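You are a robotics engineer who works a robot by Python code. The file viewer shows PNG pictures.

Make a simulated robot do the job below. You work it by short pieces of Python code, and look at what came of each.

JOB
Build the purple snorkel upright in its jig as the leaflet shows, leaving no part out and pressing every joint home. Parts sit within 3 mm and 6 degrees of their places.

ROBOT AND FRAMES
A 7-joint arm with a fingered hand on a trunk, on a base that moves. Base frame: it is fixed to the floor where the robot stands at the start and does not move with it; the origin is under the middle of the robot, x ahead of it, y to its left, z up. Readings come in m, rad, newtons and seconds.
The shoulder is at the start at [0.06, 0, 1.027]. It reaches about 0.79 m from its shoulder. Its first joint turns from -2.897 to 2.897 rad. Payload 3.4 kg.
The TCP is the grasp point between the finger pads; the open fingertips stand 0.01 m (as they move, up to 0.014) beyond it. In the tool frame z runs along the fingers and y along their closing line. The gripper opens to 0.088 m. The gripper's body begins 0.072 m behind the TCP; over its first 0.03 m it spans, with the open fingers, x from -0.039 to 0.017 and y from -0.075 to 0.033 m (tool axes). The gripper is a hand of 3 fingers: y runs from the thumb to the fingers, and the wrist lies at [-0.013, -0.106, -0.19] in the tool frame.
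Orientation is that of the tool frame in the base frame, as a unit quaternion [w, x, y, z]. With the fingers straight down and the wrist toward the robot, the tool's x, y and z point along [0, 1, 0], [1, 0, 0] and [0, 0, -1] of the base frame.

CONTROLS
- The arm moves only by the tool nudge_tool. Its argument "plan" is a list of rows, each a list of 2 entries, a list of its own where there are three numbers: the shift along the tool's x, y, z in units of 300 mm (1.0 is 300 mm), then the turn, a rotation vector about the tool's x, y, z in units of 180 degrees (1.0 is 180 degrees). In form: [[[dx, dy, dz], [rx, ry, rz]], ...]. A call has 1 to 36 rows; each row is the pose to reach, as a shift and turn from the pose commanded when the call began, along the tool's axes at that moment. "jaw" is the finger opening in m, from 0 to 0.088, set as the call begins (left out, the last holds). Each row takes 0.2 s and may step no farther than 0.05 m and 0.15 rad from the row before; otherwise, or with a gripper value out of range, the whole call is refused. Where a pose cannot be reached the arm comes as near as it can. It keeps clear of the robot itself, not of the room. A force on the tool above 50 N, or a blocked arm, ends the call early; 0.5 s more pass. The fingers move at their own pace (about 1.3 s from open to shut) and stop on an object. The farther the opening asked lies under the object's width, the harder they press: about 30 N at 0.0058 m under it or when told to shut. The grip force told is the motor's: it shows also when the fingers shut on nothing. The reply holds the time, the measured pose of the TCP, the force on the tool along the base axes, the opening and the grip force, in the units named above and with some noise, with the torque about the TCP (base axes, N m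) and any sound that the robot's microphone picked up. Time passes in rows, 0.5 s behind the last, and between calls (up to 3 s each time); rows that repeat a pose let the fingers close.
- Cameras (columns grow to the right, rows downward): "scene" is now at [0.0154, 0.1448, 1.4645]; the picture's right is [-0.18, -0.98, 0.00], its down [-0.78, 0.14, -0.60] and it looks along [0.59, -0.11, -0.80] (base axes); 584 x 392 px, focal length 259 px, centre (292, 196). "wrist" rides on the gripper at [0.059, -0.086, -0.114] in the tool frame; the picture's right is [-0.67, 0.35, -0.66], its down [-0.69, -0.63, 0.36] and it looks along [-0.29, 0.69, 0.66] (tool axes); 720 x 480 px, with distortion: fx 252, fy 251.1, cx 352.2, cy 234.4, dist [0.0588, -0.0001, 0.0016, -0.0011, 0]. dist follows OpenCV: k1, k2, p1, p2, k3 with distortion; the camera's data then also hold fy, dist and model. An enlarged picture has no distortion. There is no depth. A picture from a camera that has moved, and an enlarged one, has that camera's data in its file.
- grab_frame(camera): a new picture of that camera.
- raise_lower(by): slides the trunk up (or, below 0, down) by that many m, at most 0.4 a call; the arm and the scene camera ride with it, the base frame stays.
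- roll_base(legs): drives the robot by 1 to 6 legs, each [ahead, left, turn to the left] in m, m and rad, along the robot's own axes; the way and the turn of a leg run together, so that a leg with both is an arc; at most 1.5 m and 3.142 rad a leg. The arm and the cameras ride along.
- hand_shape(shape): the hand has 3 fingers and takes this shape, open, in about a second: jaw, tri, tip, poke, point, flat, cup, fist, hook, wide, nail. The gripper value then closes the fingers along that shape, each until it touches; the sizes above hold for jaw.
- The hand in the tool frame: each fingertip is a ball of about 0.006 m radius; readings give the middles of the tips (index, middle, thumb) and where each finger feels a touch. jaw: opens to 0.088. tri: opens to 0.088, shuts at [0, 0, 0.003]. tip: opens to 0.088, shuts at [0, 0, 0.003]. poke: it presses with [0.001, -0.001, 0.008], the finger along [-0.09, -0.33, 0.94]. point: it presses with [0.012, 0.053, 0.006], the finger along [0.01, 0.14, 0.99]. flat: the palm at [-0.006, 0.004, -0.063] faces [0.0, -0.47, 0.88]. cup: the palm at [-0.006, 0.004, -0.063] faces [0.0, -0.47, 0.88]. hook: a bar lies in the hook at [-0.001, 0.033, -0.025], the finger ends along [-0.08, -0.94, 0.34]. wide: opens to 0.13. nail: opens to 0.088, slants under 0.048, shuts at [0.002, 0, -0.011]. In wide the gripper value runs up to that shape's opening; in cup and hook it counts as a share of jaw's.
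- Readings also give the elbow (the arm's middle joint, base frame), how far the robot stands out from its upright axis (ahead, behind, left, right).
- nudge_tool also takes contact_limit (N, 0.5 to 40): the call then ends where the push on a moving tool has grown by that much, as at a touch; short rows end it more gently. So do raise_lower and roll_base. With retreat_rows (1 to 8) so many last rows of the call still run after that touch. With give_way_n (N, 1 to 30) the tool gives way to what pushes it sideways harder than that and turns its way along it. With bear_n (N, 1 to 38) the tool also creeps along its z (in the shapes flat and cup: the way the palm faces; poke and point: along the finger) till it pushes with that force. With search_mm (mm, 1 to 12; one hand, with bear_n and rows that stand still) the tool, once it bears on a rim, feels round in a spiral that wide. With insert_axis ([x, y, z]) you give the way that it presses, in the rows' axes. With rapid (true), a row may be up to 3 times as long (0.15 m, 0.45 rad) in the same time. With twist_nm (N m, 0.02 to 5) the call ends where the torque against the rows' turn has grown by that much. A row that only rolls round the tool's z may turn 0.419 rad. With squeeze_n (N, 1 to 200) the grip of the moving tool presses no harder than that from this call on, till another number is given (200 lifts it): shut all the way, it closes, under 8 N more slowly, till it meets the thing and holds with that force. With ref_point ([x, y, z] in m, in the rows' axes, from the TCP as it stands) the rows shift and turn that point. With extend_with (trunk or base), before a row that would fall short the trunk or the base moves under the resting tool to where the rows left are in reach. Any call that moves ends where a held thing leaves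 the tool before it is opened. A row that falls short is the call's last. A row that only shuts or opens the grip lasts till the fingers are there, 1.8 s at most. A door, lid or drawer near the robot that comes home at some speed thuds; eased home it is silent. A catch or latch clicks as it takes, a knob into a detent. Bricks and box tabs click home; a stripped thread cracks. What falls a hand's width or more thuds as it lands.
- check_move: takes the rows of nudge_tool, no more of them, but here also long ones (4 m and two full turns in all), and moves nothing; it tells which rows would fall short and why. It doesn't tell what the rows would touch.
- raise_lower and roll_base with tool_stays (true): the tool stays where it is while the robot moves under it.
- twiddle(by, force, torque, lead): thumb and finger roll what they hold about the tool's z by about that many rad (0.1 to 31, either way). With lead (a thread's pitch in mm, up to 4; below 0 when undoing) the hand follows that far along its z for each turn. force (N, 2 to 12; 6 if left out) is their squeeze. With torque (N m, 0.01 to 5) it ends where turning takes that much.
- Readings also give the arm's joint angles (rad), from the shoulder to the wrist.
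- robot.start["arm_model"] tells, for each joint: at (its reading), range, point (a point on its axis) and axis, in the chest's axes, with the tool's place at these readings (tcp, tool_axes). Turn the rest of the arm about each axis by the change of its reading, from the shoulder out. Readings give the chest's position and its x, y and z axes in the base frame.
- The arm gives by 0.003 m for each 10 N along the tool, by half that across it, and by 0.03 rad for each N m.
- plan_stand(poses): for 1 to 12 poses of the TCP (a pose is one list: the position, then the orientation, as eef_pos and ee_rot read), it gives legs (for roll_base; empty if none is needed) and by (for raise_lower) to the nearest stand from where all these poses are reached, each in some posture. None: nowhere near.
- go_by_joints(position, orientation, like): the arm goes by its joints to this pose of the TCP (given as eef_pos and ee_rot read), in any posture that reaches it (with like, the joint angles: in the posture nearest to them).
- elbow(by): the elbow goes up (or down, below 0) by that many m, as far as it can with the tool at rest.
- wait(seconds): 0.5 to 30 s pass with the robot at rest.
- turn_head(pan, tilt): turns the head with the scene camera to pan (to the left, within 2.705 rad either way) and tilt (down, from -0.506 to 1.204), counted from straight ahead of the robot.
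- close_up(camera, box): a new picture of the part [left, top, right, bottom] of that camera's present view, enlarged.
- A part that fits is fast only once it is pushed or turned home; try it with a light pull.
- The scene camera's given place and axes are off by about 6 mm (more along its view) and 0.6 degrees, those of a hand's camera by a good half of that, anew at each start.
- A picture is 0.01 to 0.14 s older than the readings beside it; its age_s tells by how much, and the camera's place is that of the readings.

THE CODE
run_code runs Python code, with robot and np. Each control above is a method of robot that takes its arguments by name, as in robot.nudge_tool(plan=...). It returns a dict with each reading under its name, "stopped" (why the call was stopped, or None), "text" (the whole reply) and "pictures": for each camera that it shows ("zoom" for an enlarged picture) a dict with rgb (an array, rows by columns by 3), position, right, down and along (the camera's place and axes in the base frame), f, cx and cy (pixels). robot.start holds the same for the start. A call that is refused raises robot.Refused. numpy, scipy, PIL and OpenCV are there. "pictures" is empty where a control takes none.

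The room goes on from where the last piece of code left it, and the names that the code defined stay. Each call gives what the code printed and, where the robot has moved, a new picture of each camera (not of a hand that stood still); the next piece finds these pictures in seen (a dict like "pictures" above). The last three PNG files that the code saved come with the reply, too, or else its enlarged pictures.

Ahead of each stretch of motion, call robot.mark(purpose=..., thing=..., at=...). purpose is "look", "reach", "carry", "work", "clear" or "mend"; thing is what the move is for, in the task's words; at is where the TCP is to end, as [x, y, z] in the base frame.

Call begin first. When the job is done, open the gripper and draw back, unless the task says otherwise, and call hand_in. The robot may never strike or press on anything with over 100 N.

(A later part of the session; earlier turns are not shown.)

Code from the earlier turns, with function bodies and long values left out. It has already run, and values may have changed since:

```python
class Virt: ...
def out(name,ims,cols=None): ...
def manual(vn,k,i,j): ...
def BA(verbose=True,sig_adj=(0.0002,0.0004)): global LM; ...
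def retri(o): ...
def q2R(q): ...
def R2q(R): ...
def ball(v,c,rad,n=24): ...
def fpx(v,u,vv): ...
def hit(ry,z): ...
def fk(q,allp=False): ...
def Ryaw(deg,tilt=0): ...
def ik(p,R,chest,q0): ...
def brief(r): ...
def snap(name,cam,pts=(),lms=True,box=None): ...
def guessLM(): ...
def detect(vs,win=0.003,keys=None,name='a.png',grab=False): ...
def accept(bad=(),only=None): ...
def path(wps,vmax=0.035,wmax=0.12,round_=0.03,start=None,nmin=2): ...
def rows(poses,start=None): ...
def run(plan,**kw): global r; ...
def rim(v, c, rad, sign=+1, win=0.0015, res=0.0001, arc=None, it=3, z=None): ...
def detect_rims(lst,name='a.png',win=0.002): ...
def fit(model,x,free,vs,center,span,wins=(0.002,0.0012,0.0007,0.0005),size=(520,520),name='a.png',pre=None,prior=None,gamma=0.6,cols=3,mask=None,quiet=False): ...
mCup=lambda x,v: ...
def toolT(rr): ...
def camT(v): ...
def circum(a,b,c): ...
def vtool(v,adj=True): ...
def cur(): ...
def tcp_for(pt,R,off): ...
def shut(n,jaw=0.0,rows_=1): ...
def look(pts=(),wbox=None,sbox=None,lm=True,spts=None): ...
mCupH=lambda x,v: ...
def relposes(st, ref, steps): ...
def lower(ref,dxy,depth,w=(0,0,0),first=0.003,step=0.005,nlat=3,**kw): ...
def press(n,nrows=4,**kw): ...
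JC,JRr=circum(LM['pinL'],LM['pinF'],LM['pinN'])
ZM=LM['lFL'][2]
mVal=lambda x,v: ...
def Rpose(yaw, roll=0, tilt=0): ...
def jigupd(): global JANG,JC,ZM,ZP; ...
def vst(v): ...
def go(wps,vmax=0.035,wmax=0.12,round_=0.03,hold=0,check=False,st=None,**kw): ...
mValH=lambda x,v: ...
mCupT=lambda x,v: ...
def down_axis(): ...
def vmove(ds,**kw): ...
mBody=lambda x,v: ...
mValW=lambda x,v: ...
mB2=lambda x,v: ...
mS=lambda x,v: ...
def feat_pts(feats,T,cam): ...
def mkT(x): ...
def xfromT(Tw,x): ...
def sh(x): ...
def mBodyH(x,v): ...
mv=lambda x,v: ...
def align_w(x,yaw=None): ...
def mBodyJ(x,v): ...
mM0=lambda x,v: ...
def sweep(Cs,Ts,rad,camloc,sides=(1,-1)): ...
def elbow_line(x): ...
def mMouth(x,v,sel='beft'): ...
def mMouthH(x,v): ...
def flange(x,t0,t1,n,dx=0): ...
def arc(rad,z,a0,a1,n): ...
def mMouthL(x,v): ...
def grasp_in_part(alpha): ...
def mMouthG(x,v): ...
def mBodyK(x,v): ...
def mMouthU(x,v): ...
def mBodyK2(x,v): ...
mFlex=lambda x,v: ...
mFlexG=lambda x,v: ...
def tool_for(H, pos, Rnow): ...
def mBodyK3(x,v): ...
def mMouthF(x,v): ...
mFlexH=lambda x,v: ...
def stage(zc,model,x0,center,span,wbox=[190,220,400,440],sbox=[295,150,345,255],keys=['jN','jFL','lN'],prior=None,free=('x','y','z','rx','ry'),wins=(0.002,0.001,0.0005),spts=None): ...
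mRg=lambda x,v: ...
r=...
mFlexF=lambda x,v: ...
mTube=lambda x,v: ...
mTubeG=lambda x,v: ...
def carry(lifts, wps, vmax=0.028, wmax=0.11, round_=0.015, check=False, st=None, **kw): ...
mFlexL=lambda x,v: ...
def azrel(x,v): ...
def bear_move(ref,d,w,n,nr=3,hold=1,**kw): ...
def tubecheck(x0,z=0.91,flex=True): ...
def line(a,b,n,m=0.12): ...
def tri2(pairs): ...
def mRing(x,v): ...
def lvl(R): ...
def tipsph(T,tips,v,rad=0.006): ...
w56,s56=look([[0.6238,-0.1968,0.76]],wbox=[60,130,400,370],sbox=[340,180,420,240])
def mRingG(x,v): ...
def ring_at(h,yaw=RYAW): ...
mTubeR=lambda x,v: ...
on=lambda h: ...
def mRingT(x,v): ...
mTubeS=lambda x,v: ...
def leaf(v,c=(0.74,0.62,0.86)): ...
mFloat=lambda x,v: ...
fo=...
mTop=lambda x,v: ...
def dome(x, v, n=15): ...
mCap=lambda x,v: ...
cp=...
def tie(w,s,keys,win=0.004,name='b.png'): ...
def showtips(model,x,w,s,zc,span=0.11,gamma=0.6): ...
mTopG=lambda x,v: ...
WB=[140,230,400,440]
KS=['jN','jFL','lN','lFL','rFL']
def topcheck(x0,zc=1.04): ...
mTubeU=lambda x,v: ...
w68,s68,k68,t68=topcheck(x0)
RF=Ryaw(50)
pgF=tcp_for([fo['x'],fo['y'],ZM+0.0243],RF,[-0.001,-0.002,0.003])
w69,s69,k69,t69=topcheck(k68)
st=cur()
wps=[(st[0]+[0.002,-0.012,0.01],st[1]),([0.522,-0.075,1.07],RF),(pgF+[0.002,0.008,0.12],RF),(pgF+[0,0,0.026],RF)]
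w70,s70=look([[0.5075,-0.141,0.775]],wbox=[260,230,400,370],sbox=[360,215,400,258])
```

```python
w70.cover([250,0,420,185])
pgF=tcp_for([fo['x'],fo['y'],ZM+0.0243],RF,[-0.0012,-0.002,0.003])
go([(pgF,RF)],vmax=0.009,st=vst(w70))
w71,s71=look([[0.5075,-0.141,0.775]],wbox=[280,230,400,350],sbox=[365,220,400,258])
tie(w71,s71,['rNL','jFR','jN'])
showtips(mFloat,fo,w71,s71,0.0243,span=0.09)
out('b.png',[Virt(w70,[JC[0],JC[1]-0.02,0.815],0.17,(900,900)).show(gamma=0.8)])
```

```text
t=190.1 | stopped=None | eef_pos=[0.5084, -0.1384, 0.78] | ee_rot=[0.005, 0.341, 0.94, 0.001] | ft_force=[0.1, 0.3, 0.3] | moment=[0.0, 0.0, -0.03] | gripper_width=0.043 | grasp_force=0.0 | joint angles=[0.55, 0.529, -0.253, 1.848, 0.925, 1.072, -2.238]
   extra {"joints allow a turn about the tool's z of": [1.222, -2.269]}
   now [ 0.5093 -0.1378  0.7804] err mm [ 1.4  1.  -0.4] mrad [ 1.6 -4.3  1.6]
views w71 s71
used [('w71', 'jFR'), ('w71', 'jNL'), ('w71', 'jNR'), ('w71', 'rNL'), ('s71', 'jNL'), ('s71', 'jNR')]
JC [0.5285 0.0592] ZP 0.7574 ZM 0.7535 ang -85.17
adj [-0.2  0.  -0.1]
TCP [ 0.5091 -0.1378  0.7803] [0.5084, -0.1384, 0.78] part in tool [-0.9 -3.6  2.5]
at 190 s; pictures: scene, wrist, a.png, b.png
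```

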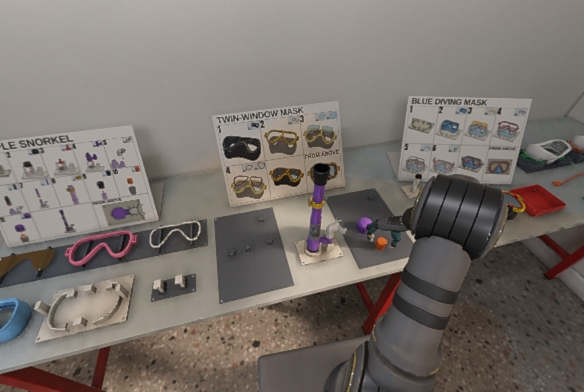

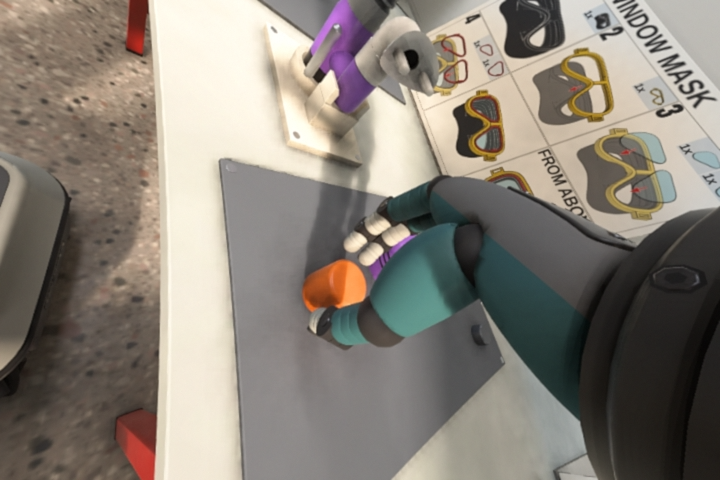

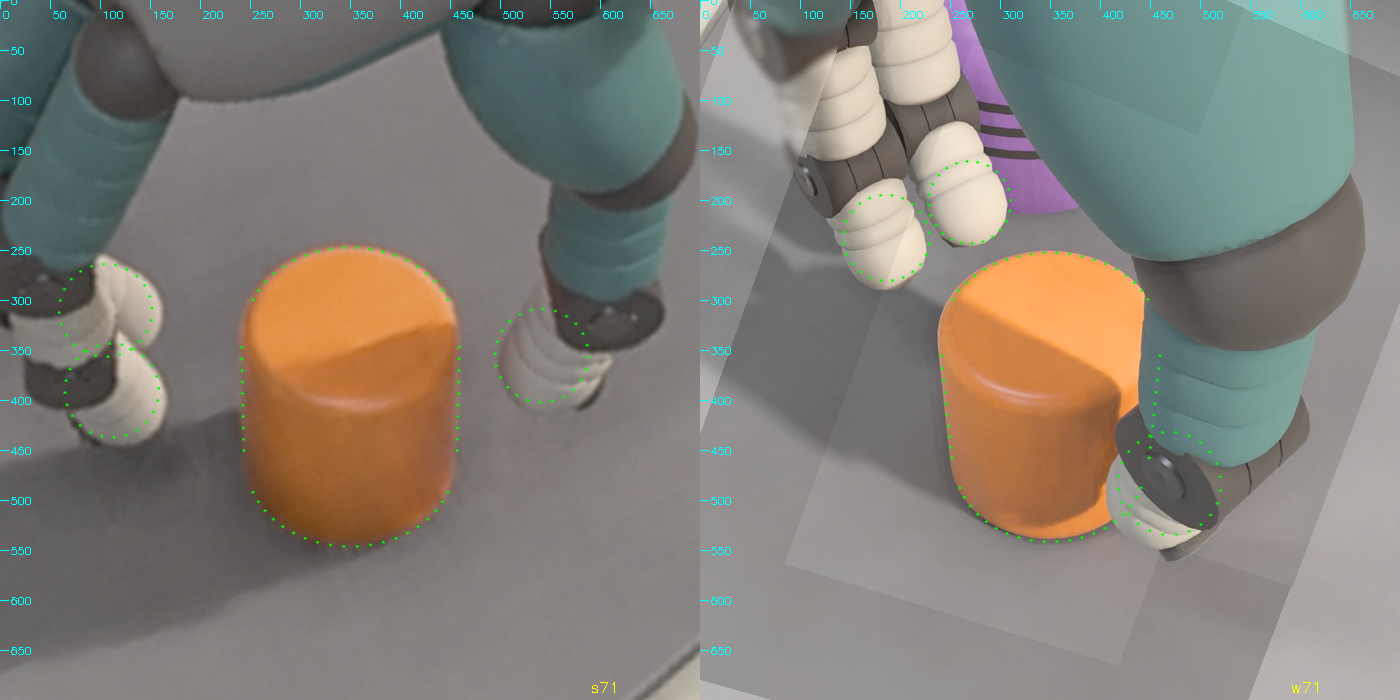

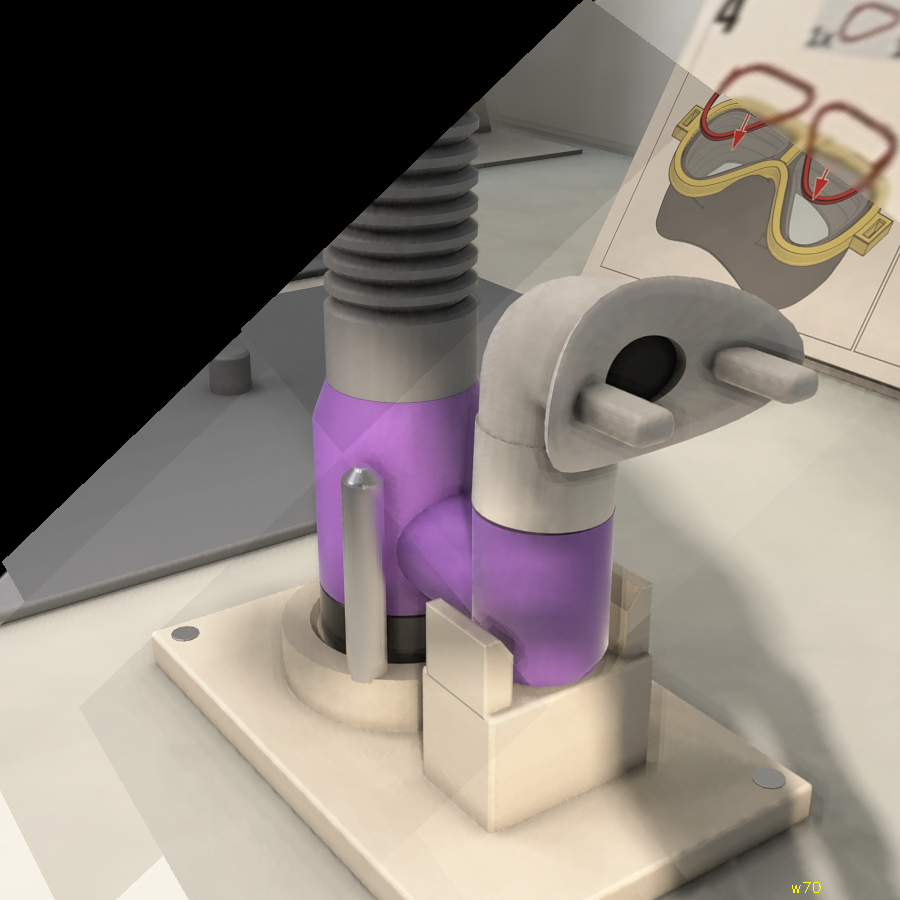

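```python
st=vst(w71); d=st[1]@np.array([0.0003,-0.0016,-0.0005])
run(rows([(st[0]+d*t,st[1]) for t in (0.7,1,1,1,1,1,1)],st),jaw=0.0,squeeze_n=8); print(r['fingertips'])
w72,s72=look([[0.5075,-0.141,0.775]],wbox=[280,230,400,350],sbox=[365,220,400,258])
tie(w72,s72,['rNL','jFR','jN'])
mFloatG=lambda x,v:([('circ',x['R']-0.0007,x['H']-0.0004,120,240),('limb',x['R'],0.003,0.016,8),('circ',x['R']-0.0004,0.0006,-70,70)] if v.cam=='scene' else
    [('circ',x['R']-0.0007,x['H']-0.0004,150,260),('limb',x['R'],0.003,0.022,10,(-1,)),('circ',x['R']-0.0004,0.0006,-70,20)])
o72=fit(mFloatG,fo,['x','y','z','rx','ry'],[s72,w72],0.015,0.08,size=(700,700),wins=(0.002,0.001,0.0005),gamma=0.8); sh(o72)
```

```text
t=191.7 | stopped=None | eef_pos=[0.5061, -0.14, 0.7824] | ee_rot=[0.005, 0.341, 0.94, 0.002] | ft_force=[-0.4, -0.2, -0.7] | moment=[0.01, 0.0, -0.01] | gripper_width=0.0213 | grasp_force=8.0 | joint angles=[0.553, 0.527, -0.255, 1.848, 0.923, 1.075, -2.241]
   extra {'mean force': [0.04, 0.16, 0.21], 'touch': [[0.0042, 0.0114, 0.0034], [-0.0072, 0.0123, 0.0032], [0.0004, -0.0137, 0.003]], "joints allow a turn about the tool's z of": [1.222, -2.269]}
[[0.0044, 0.016, 0.0033], [-0.0088, 0.0163, 0.0029], [-0.0001, -0.0181, 0.0028]]
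views w72 s72
used [('w72', 'jFR'), ('w72', 'jNL'), ('w72', 'jNR'), ('w72', 'rNL'), ('s72', 'jNL'), ('s72', 'jNR')]
JC [0.5285 0.0592] ZP 0.7574 ZM 0.7535 ang -85.18
adj [ 0.8  0.  -0.1]
{'x': (507.32, 0.12), 'y': (-141.63, 0.1), 'z': (754.39, 0.12), 'rx': (-12.75, 6.71), 'ry': (1.96, 9.07)} med 0.079 n 88
{'x': 507.3, 'y': -141.6, 'z': 754.4, 'rx': -12.7, 'ry': 2.0} yaw 0.0
at 192 s; pictures: scene, wrist, b.png, a.png
```

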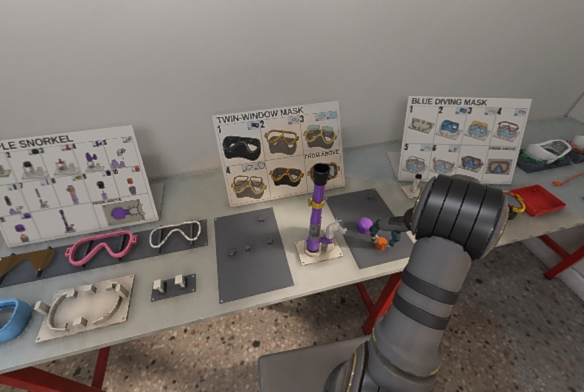

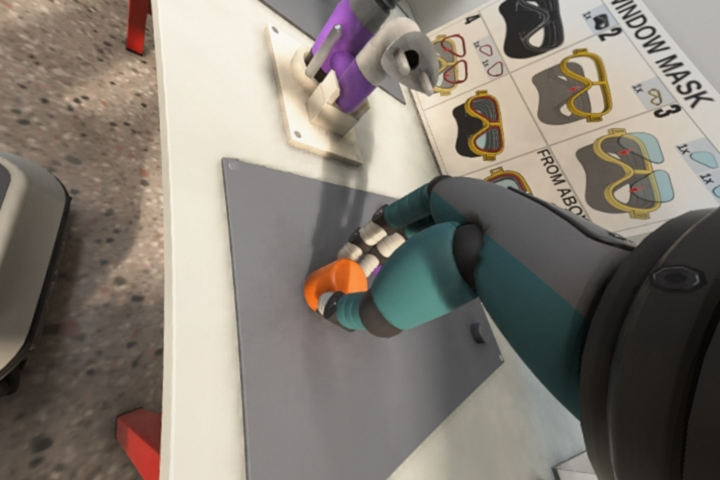

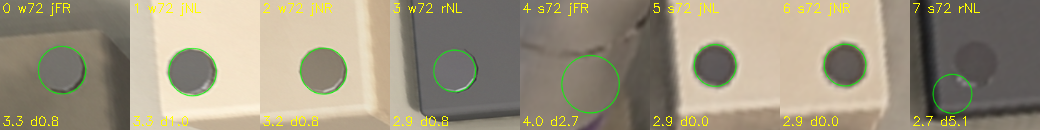

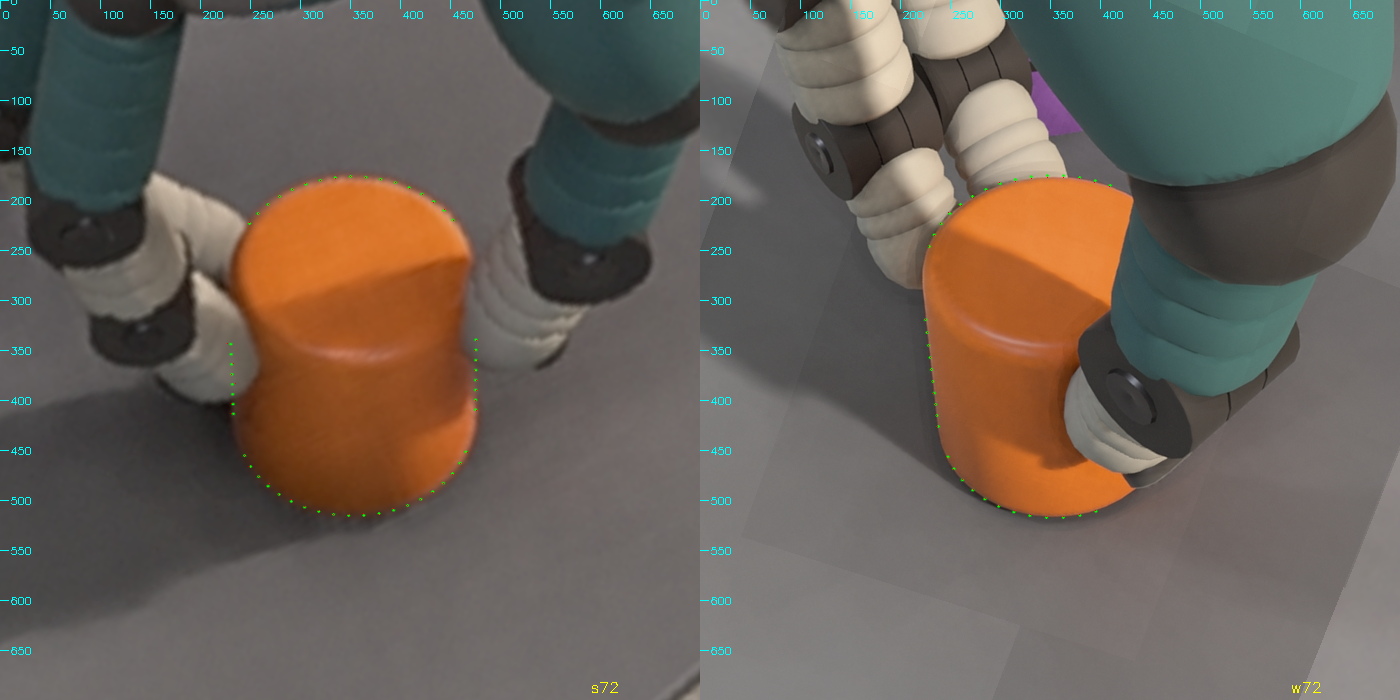

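```python
Ho=np.linalg.inv(vtool(w72))@mkT(o72); print(np.round(Ho[:3,3],4))
rim=(mkT(k69)@[0,0,k69['H'],1])[:3]
pt,Rt2=tool_for(Ho,rim+[0,0,0.007],Ryaw(52)); print(pt)
st=vst(w72)
wps=[(st[0]+[0,0.004,0.07],st[1]),([0.515,-0.105,0.98],st[1]),([0.524,-0.03,1.112],Rt2),(pt+[-0.001,-0.012,0.011],Rt2),(pt,Rt2)]
ps=carry([0.004,0.012],wps,vmax=0.034,check=True,st=st)
for p,R in ps[-8:]: print(np.round(p+R@Ho[:3,3],4))
robot.mark(purpose='carry',thing='orange float',at=np.round(pt,4).tolist())
carry([0.004,0.012],wps,vmax=0.034,st=st)
```

```text
[-0.0011 -0.0021  0.0261]
[0.5295 0.0602 1.0964]
19 every row is in reach
fingertips at the last pose, as now bent (base frame): [[0.535, 0.076, 1.094], [0.547, 0.068, 1.094], [0.518, 0.046, 1.094]]
[ 0.5198 -0.0655  1.0271]
[ 0.5216 -0.0502  1.0539]
[ 0.5235 -0.0339  1.0791]
[ 0.5253 -0.0069  1.0844]
[0.527  0.0227 1.0826]
[0.5283 0.0436 1.0792]
[0.5291 0.0548 1.0734]
[0.5294 0.0583 1.0702]
t=196.1 | stopped=None | eef_pos=[0.5292, 0.06, 1.0978] | ee_rot=[0.0, 0.328, 0.945, 0.007] | ft_force=[0.2, -0.4, 0.7] | moment=[-0.02, 0.01, 0.01] | gripper_width=0.0216 | grasp_force=8.0 | joint angles=[0.204, -0.059, -0.054, 1.529, 0.606, 1.412, -1.176]
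   extra {'touch': [[0.0035, 0.0126, 0.003], [-0.0067, 0.0131, 0.0038], [-0.0012, -0.0147, 0.002]], "joints allow a turn about the tool's z of": [2.618, -0.873]}
   now [0.5303 0.0621 1.0965] err mm [0.7 1.8 0.2] mrad [ 0.1  6.9 -3.5] tips [[0.0044, 0.016, 0.0033], [-0.0088, 0.0163, 0.0029], [0.0006, -0.0181, 0.0021]]
at 196 s; pictures: scene, wrist
```

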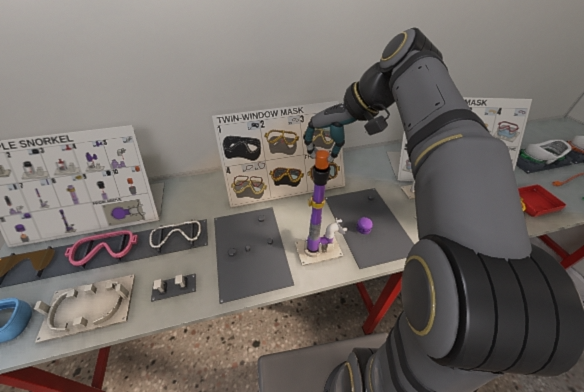

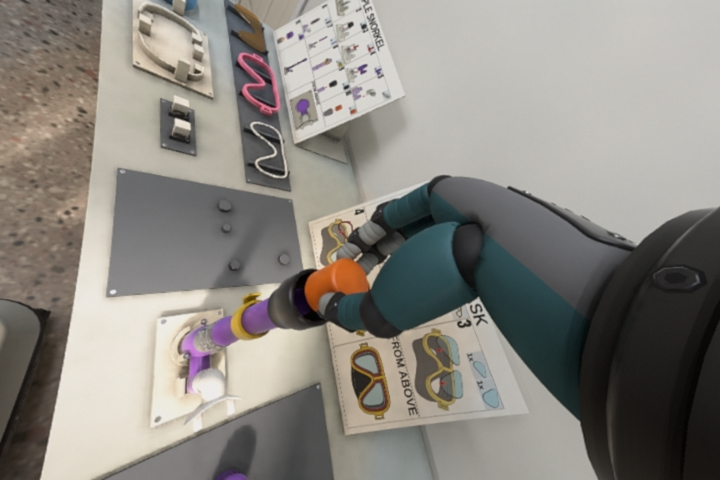

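```python
SB=[295,130,345,268]
mFloatG=lambda x,v:([('circ',x['R']-0.0007,x['H']-0.0004,120,240),('limb',x['R'],0.003,0.013,8),('circ',x['R']-0.0004,0.0006,-70,70)] if v.cam=='scene' else
    [('circ',x['R']-0.0007,x['H']-0.0004,150,260),('limb',x['R'],0.003,0.022,10,(-1,)),('circ',x['R']-0.0004,0.0006,-70,20)])
w73,s73,o73=stage(1.07,mFloatG,lambda w: xfromT(vtool(w)@Ho,o72),0.0,0.1,wbox=WB,sbox=SB,keys=KS,wins=(0.0015,0.001,0.0005),prior={'rx':(0,0.015),'ry':(0,0.015)})
mTopL=lambda x,v:[('circ',x['ri'],x['H']-0.0002,-90,20 if v.cam=='wrist' else 90),('limb',x['Rb'],0.002,0.007,3,(-1,) if v.cam=='wrist' else (1,-1)),('circ',x['Rb'],0.0003,-70,70)]
k73=fit(mTopL,k69,['x','y','z'],[s73,w73],0.03,0.1,size=(700,700),wins=(0.0015,0.001,0.0005),gamma=0.55,name='b.png'); rim=(mkT(k73)@[0,0,k73['H'],1])[:3]; print(rim)
```

```text
views w73 s73
used [0, 1, 2, 3, 4, 5, 6, 7, 8, 9, 10, 11, 12, 13]
JC [0.5284 0.0592] ZP 0.7574 ZM 0.7535 ang -85.18
adj [-0.1 -1.  -0.1] [ 0.  -0.   0.1 -0.  -0.   0.1]
{'x': (530.41, 0.2), 'y': (58.56, 0.12), 'z': (1069.76, 0.13), 'rx': (-27.8, 8.88), 'ry': (16.89, 16.27)} med 0.073 n 90
{'x': 530.4, 'y': 58.6, 'z': 1069.8, 'rx': -27.8, 'ry': 16.9} yaw 1.66
{'x': (529.33, 0.1), 'y': (58.49, 0.05), 'z': (1025.74, 0.12)} med 0.061 n 88
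[0.5294 0.0582 1.0631]
at 196 s; pictures: a.png, b.png
```

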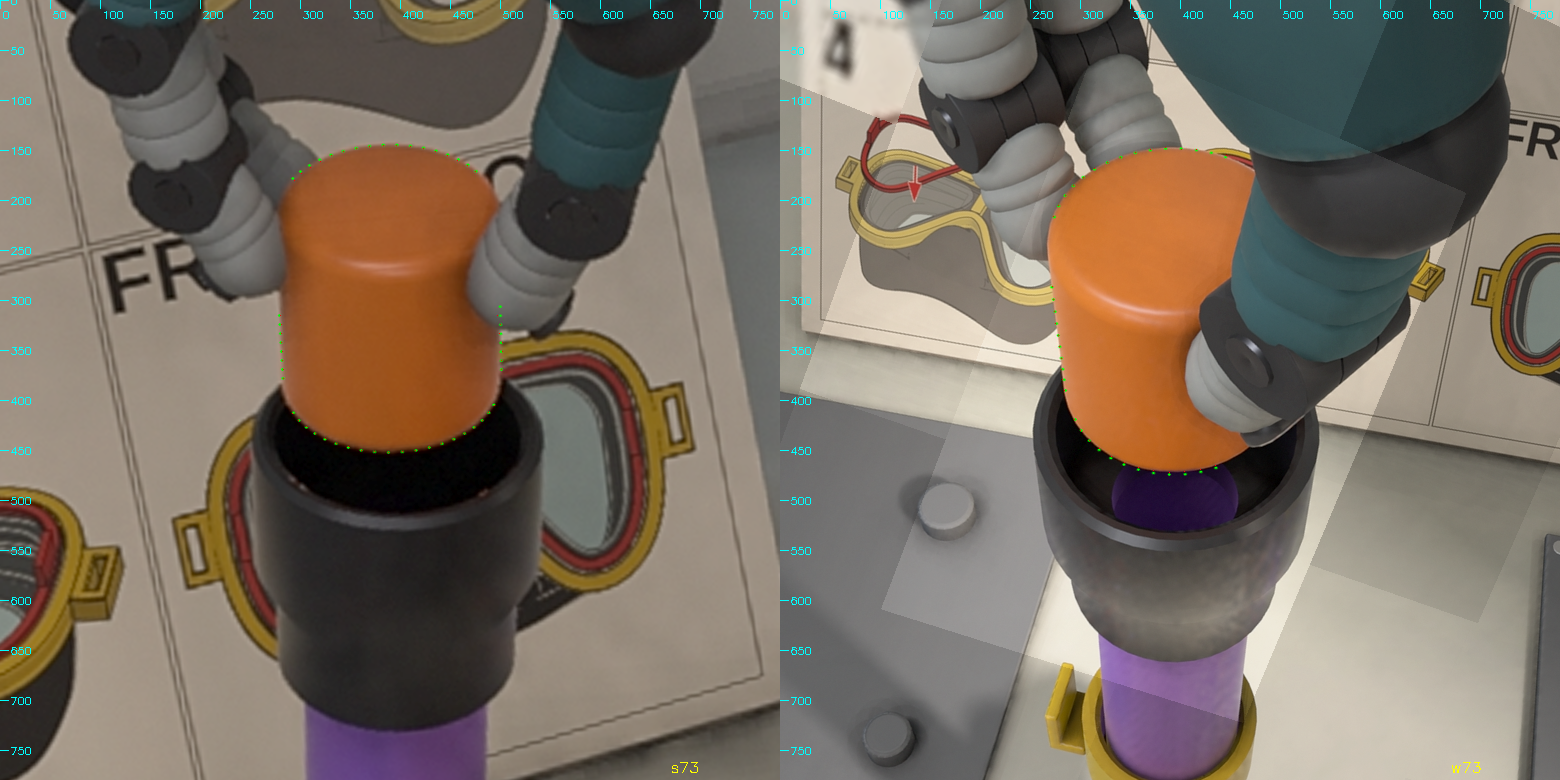

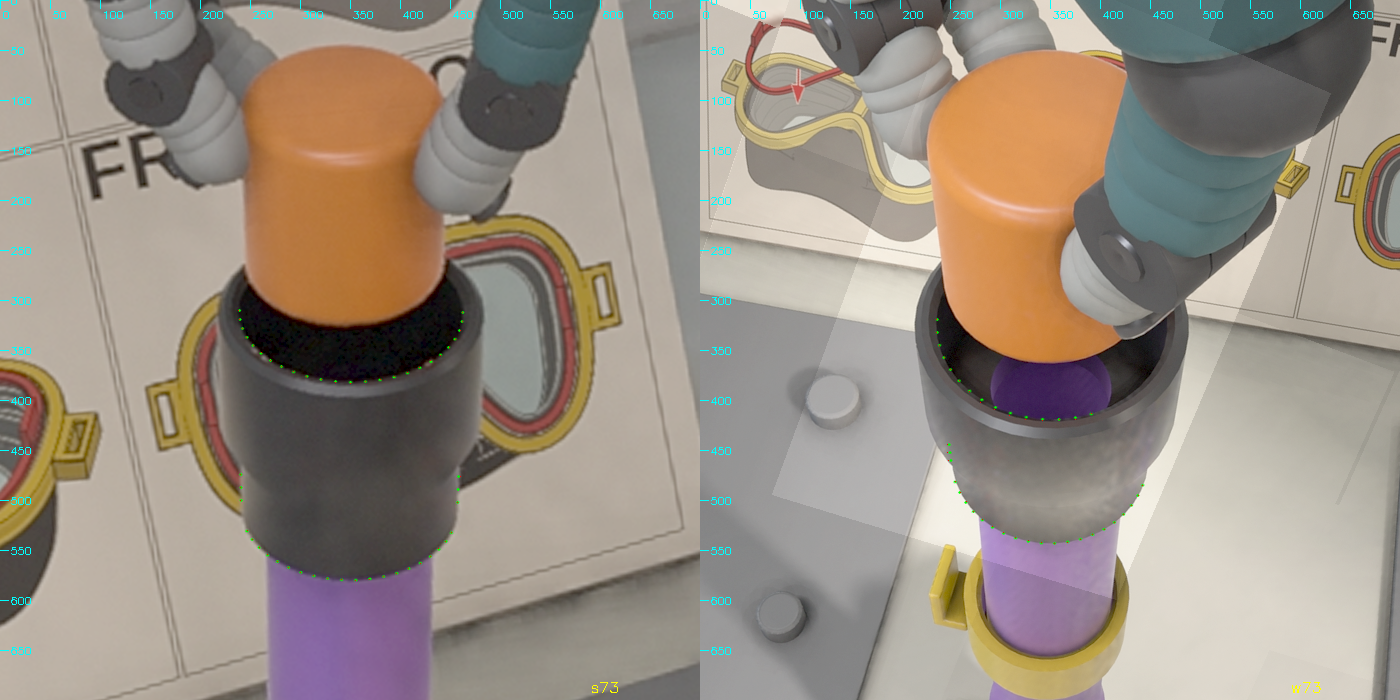

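```python
ref=np.array([o73['x'],o73['y'],o73['z']]); tgt=np.array([0.5293,0.0585])
robot.mark(purpose='carry',thing='orange float',at=[0.529,0.060,1.072])
lower(ref,tgt-ref[:2],0.0243,w=[0.026,-0.013,0],first=0.004,step=0.0045,nlat=3,contact_limit=3)
print(r['touch'] if 'touch' in r else None)
Ho2=np.linalg.inv(vtool(w73))@mkT(o73)
mFloatI=lambda x,v:([('circ',x['R']-0.0007,x['H']-0.0004,120,240),('circ',x['R']-0.0006,x['H']-0.0006,-40,30)] if v.cam=='scene' else
    [('circ',x['R']-0.0007,x['H']-0.0004,150,260),('limb',x['R'],0.017,0.024,5,(-1,))])
w74,s74,o74=stage(1.06,mFloatI,lambda w: xfromT(vtool(w)@Ho2,o73),0.015,0.1,wbox=WB,sbox=SB,keys=KS,wins=(0.001,0.0005),free=('x','y','z'))
print(xfromT(vtool(w74)@Ho2,o73))
```

```text
t=198.1 | stopped=None | eef_pos=[0.5286, 0.0589, 1.0734] | ee_rot=[0.003, 0.327, 0.945, 0.02] | ft_force=[0.2, 0.3, 1.0] | moment=[0.01, -0.02, -0.01] | gripper_width=0.0205 | grasp_force=8.3 | joint angles=[0.209, -0.086, -0.066, 1.642, 0.644, 1.342, -1.248]
   extra {'touch': [[0.0041, 0.0123, 0.0033], [-0.0076, 0.0127, 0.0034], [0.0002, -0.0139, 0.0025]], "joints allow a turn about the tool's z of": [2.618, -1.047]}
   moved mm [ -0.4  -1.  -22.6] planned [ -1.5  -0.8 -24.2]
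    []
[[0.0041, 0.0123, 0.0033], [-0.0076, 0.0127, 0.0034], [0.0002, -0.0139, 0.0025]]
views w74 s74
used [0, 1, 2, 3, 4, 5, 6, 7, 8, 9, 10, 11, 12, 13]
JC [0.5284 0.0592] ZP 0.7574 ZM 0.7535 ang -85.18
adj [-0.7 -0.7 -0.8] [ 0. -0.  0. -0. -0.  0.]
{'x': (529.51, 0.22), 'y': (58.72, 0.08), 'z': (1045.99, 0.15)} med 0.057 n 44
{'x': 529.5, 'y': 58.7, 'z': 1046.0, 'rx': -4.6, 'ry': 0.8} yaw 1.68
{'x': 0.5297478796184779, 'y': 0.05842836701765562, 'z': 1.0463871857243288, 'H': 0.02944720909345794, 'R': 0.013988502465259322, 'rx': -0.004586412579518955, 'ry': 0.0007805920110125852, 'yaw': 0.02934111309861326}
at 198 s; pictures: scene, wrist, b.png, a.png
```

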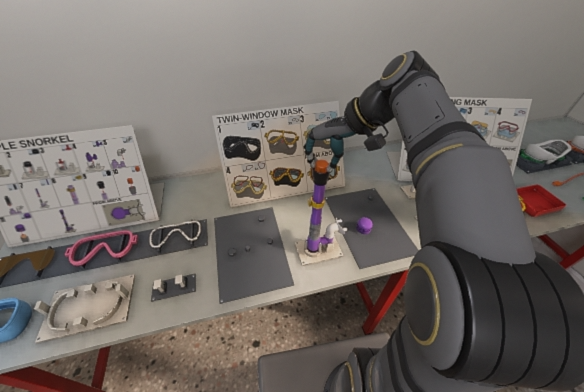

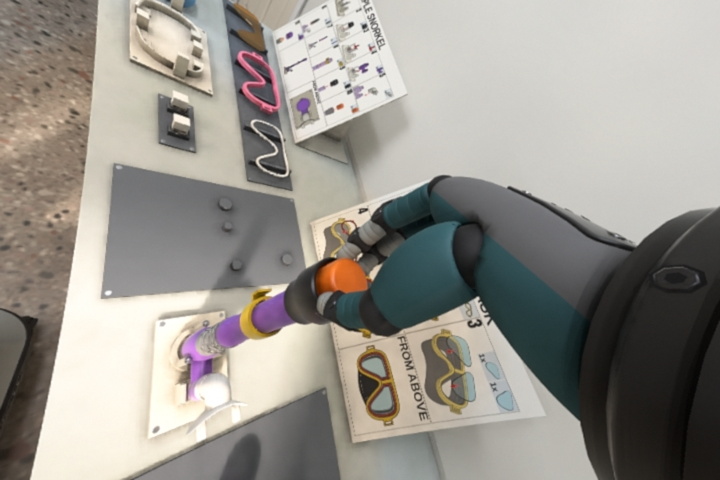

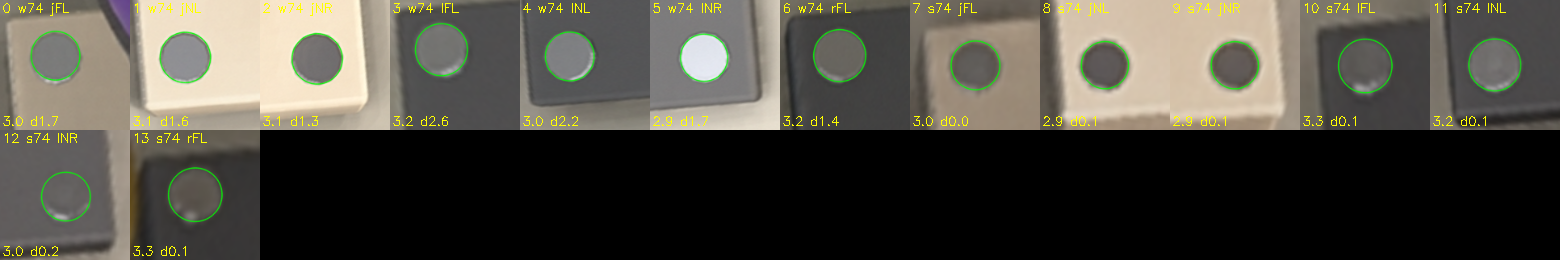

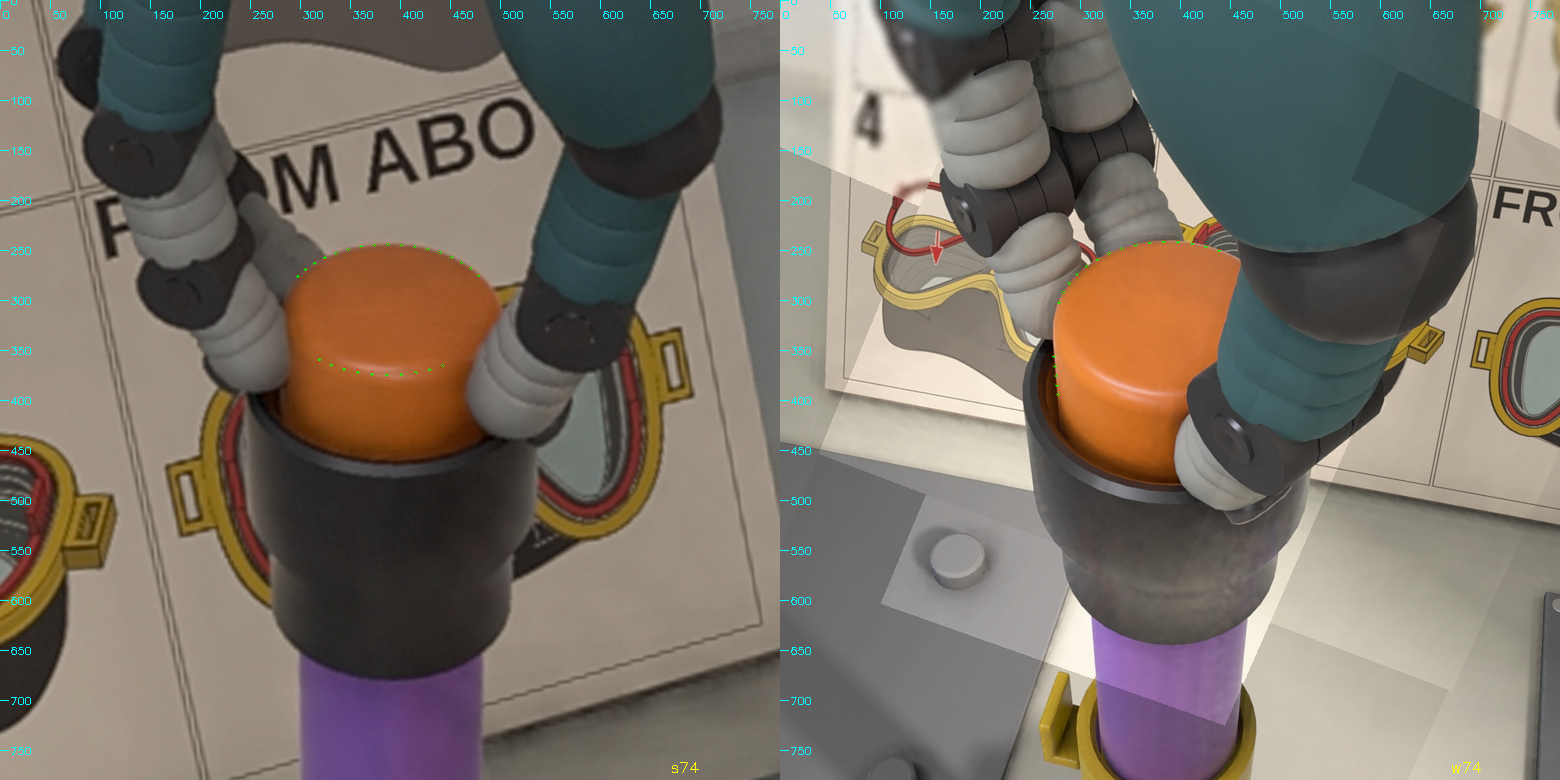

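```python
robot.mark(purpose='clear',thing='orange float',at=[0.529,0.059,1.096])
vmove([0.0006,0.0015,0.004,0.012,0.022],jaw=0.06)
mFloatI2=lambda x,v:[('circ',x['R']-0.0007,x['H']-0.0004,110,250),('limb',x['R'],0.019,0.026,5,(-1,) if v.cam=='wrist' else (1,-1))]
w75,s75,o75=stage(1.06,mFloatI2,o74,0.015,0.1,wbox=WB,sbox=SB,keys=KS,wins=(0.0015,0.001,0.0005),free=('x','y','z'))
k75=fit(mTopL,k69,['x','y','z'],[s75,w75],0.03,0.1,size=(700,700),wins=(0.0015,0.001,0.0005),gamma=0.55,name='b.png'); rim=(mkT(k75)@[0,0,k75['H'],1])[:3]; print(rim)
```

```text
t=200.7 | stopped=None | eef_pos=[0.5266, 0.0599, 1.0953] | ee_rot=[0.003, 0.327, 0.945, 0.02] | ft_force=[0.4, 0.0, 0.0] | moment=[0.02, 0.02, 0.0] | gripper_width=0.0627 | grasp_force=0.1 | joint angles=[0.208, -0.075, -0.066, 1.56, 0.634, 1.4, -1.204]
   extra {"joints allow a turn about the tool's z of": [2.618, -0.873]}
   moved mm [-1.5 -0.5 21.2] tips [[0.0047, 0.0347, 0.0034], [-0.0092, 0.0362, 0.0029], [-0.0004, -0.037, 0.0026]]
views w75 s75
used [0, 1, 2, 3, 4, 5, 6, 7, 8, 9, 10, 11, 12, 13]
JC [0.5284 0.0592] ZP 0.7574 ZM 0.7535 ang -85.19
adj [ 0.3 -0.1 -0.7] [ 0.   0.   0.  -0.   0.   0.1]
{'x': (529.85, 0.18), 'y': (58.98, 0.07), 'z': (1045.53, 0.14)} med 0.073 n 55
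{'x': 529.9, 'y': 59.0, 'z': 1045.5, 'rx': -4.6, 'ry': 0.8} yaw 1.68
{'x': (529.4, 0.13), 'y': (58.42, 0.07), 'z': (1025.62, 0.16)} med 0.08 n 87
[0.5295 0.0581 1.063 ]
at 201 s; pictures: scene, wrist, a.png, b.png
```

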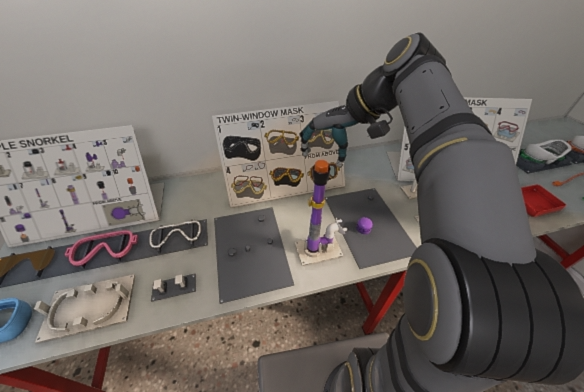

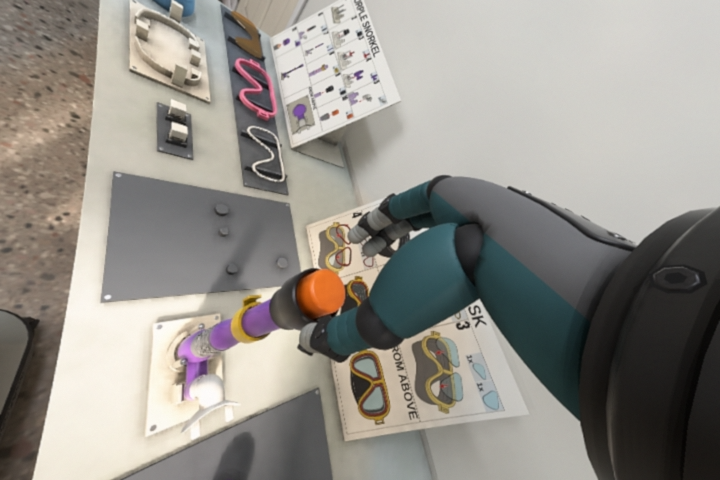

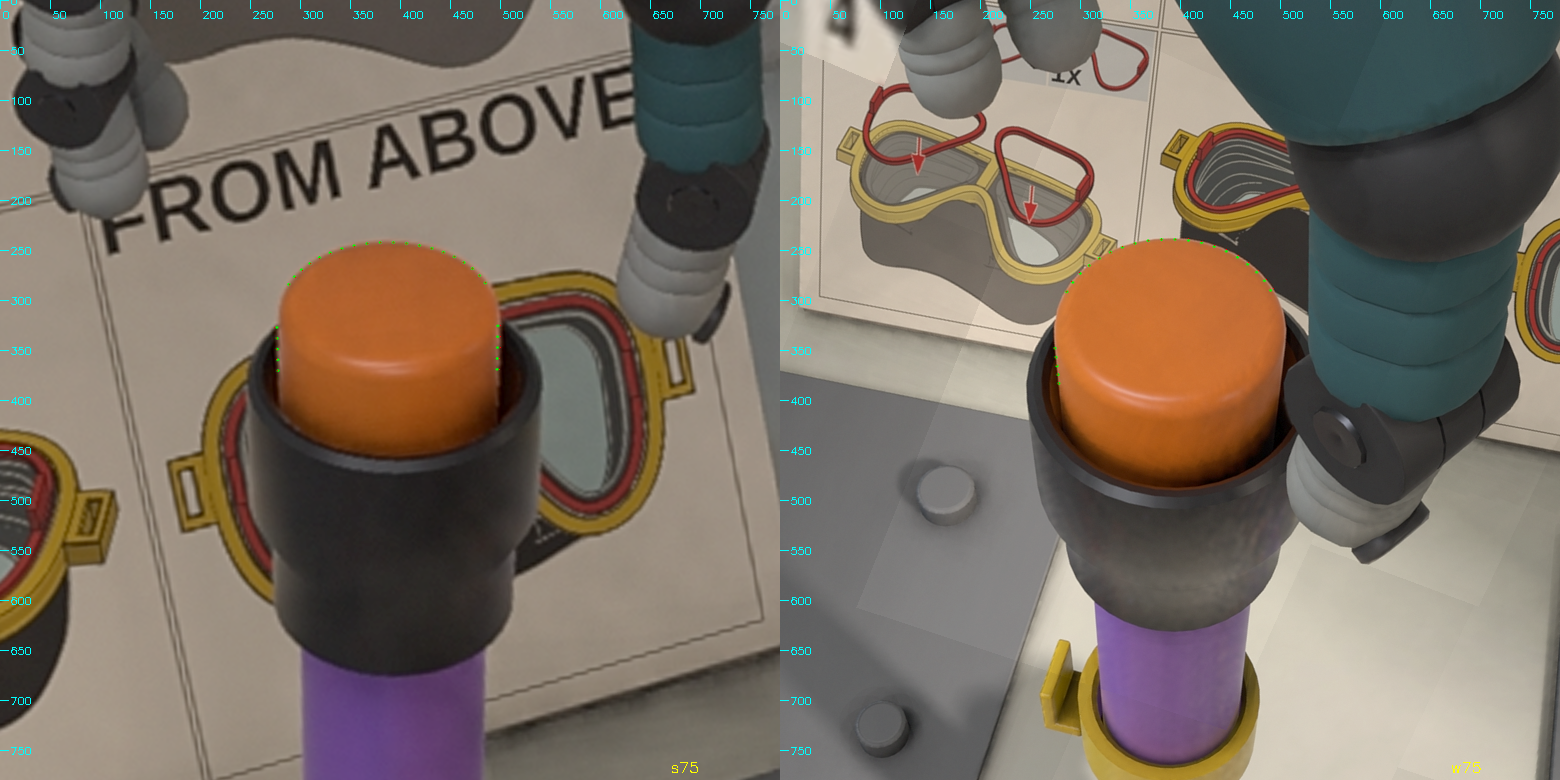

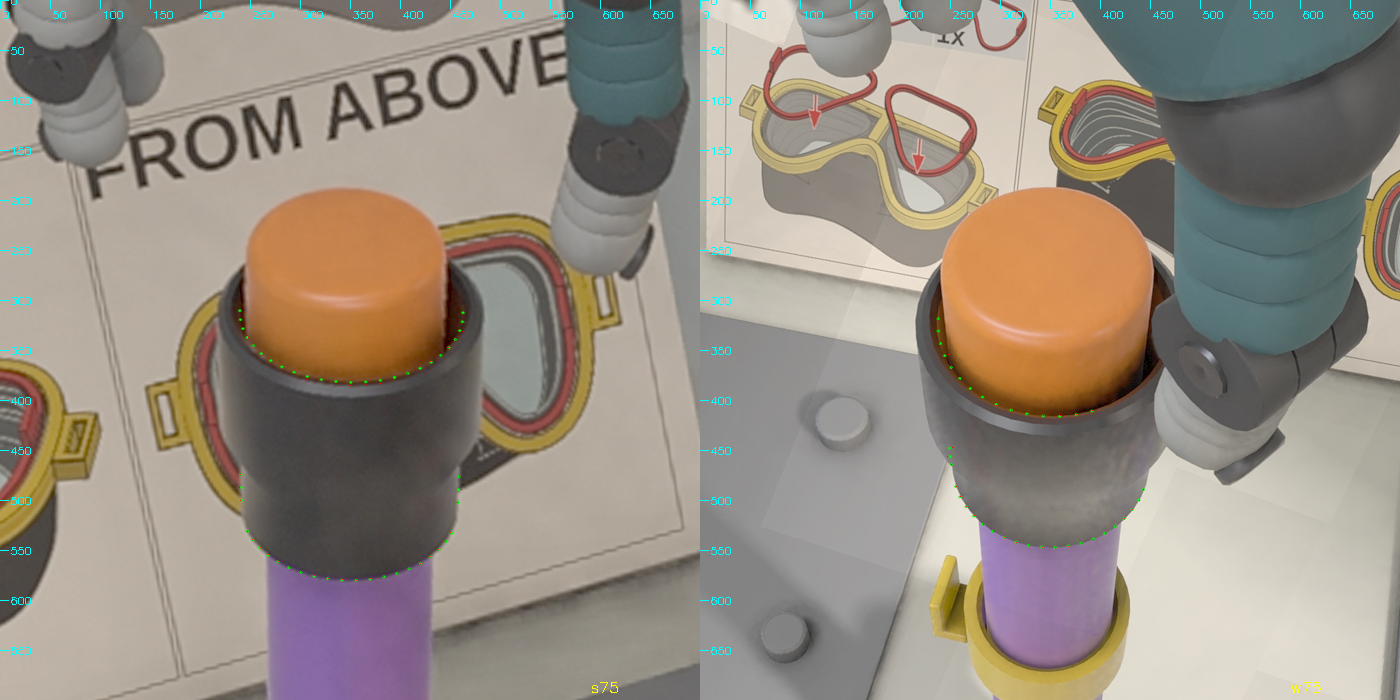

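```python
v=w56; im=Virt(v,[cp['x'],cp['y'],ZM+0.018],0.06,(800,800))
curves=[feat_pts([('circ',cp['R'],z,-20,20)],mkT(cp),v.pose()[0])[0] for z in (0,0.005,0.01,0.015,0.02,0.025)]
out('b.png',[im.show(curves=curves,gamma=0.8,grid=50)])
RC=Ryaw(48)
pgC=tcp_for([cp['x'],cp['y'],ZM+0.017],RC,[-0.001,-0.002,0.003]); print(pgC)
st=cur()
wps=[(st[0]+[0.005,-0.012,0.006],st[1]),([0.555,-0.06,1.08],RC),(pgC+[-0.003,0.008,0.13],RC),(pgC+[0,0,0.036],RC)]
go(wps,vmax=0.04,round_=0.02,check=True)
robot.mark(purpose='reach',thing='purple cap',at=np.round(pgC,4).tolist())
go(wps,vmax=0.04,round_=0.02)
w76,s76=look([[cp['x'],cp['y'],0.775]],wbox=[240,220,400,370],sbox=[345,195,395,245])
tie(w76,s76,['rFL','rNL','jFR','jN','lFR'],name='c.png')
cp['z']=ZM
showtips(mCap,cp,w76,s76,0.017,span=0.13)
```

```text
[ 0.5812 -0.1162  0.7735]
14 every row is in reach
fingertips at the last pose, as now bent (base frame): [[0.602, -0.087, 0.805], [0.613, -0.096, 0.806], [0.557, -0.144, 0.806]]
t=204.2 | stopped=None | eef_pos=[0.5827, -0.117, 0.8092] | ee_rot=[0.003, 0.356, 0.934, 0.003] | ft_force=[1.0, -0.3, 0.2] | moment=[-0.02, 0.01, 0.0] | gripper_width=0.0627 | grasp_force=0.1 | joint angles=[0.456, 0.588, -0.206, 1.628, 0.906, 1.07, -1.981]
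   extra {"joints allow a turn about the tool's z of": [1.222, -1.745]}
   now [ 0.5829 -0.118   0.8097] err mm [ 1.7 -1.8  0.2] mrad [ 3.5 -5.5  6.3]
views w76 s76
used [('w76', 'jFR'), ('w76', 'jNL'), ('w76', 'jNR'), ('w76', 'lFR'), ('w76', 'rNL'), ('s76', 'jNL'), ('s76', 'jNR'), ('s76', 'lFR'), ('s76', 'rFL')]
JC [0.5285 0.0592] ZP 0.7574 ZM 0.7535 ang -85.19
adj [ 0.1  1.4 -0.7]
TCP [ 0.5829 -0.1167  0.8088] [0.5827, -0.117, 0.8092] part in tool [ 0.7 -3.  38.3]
at 204 s; pictures: scene, wrist, b.png, c.png, a.png
```

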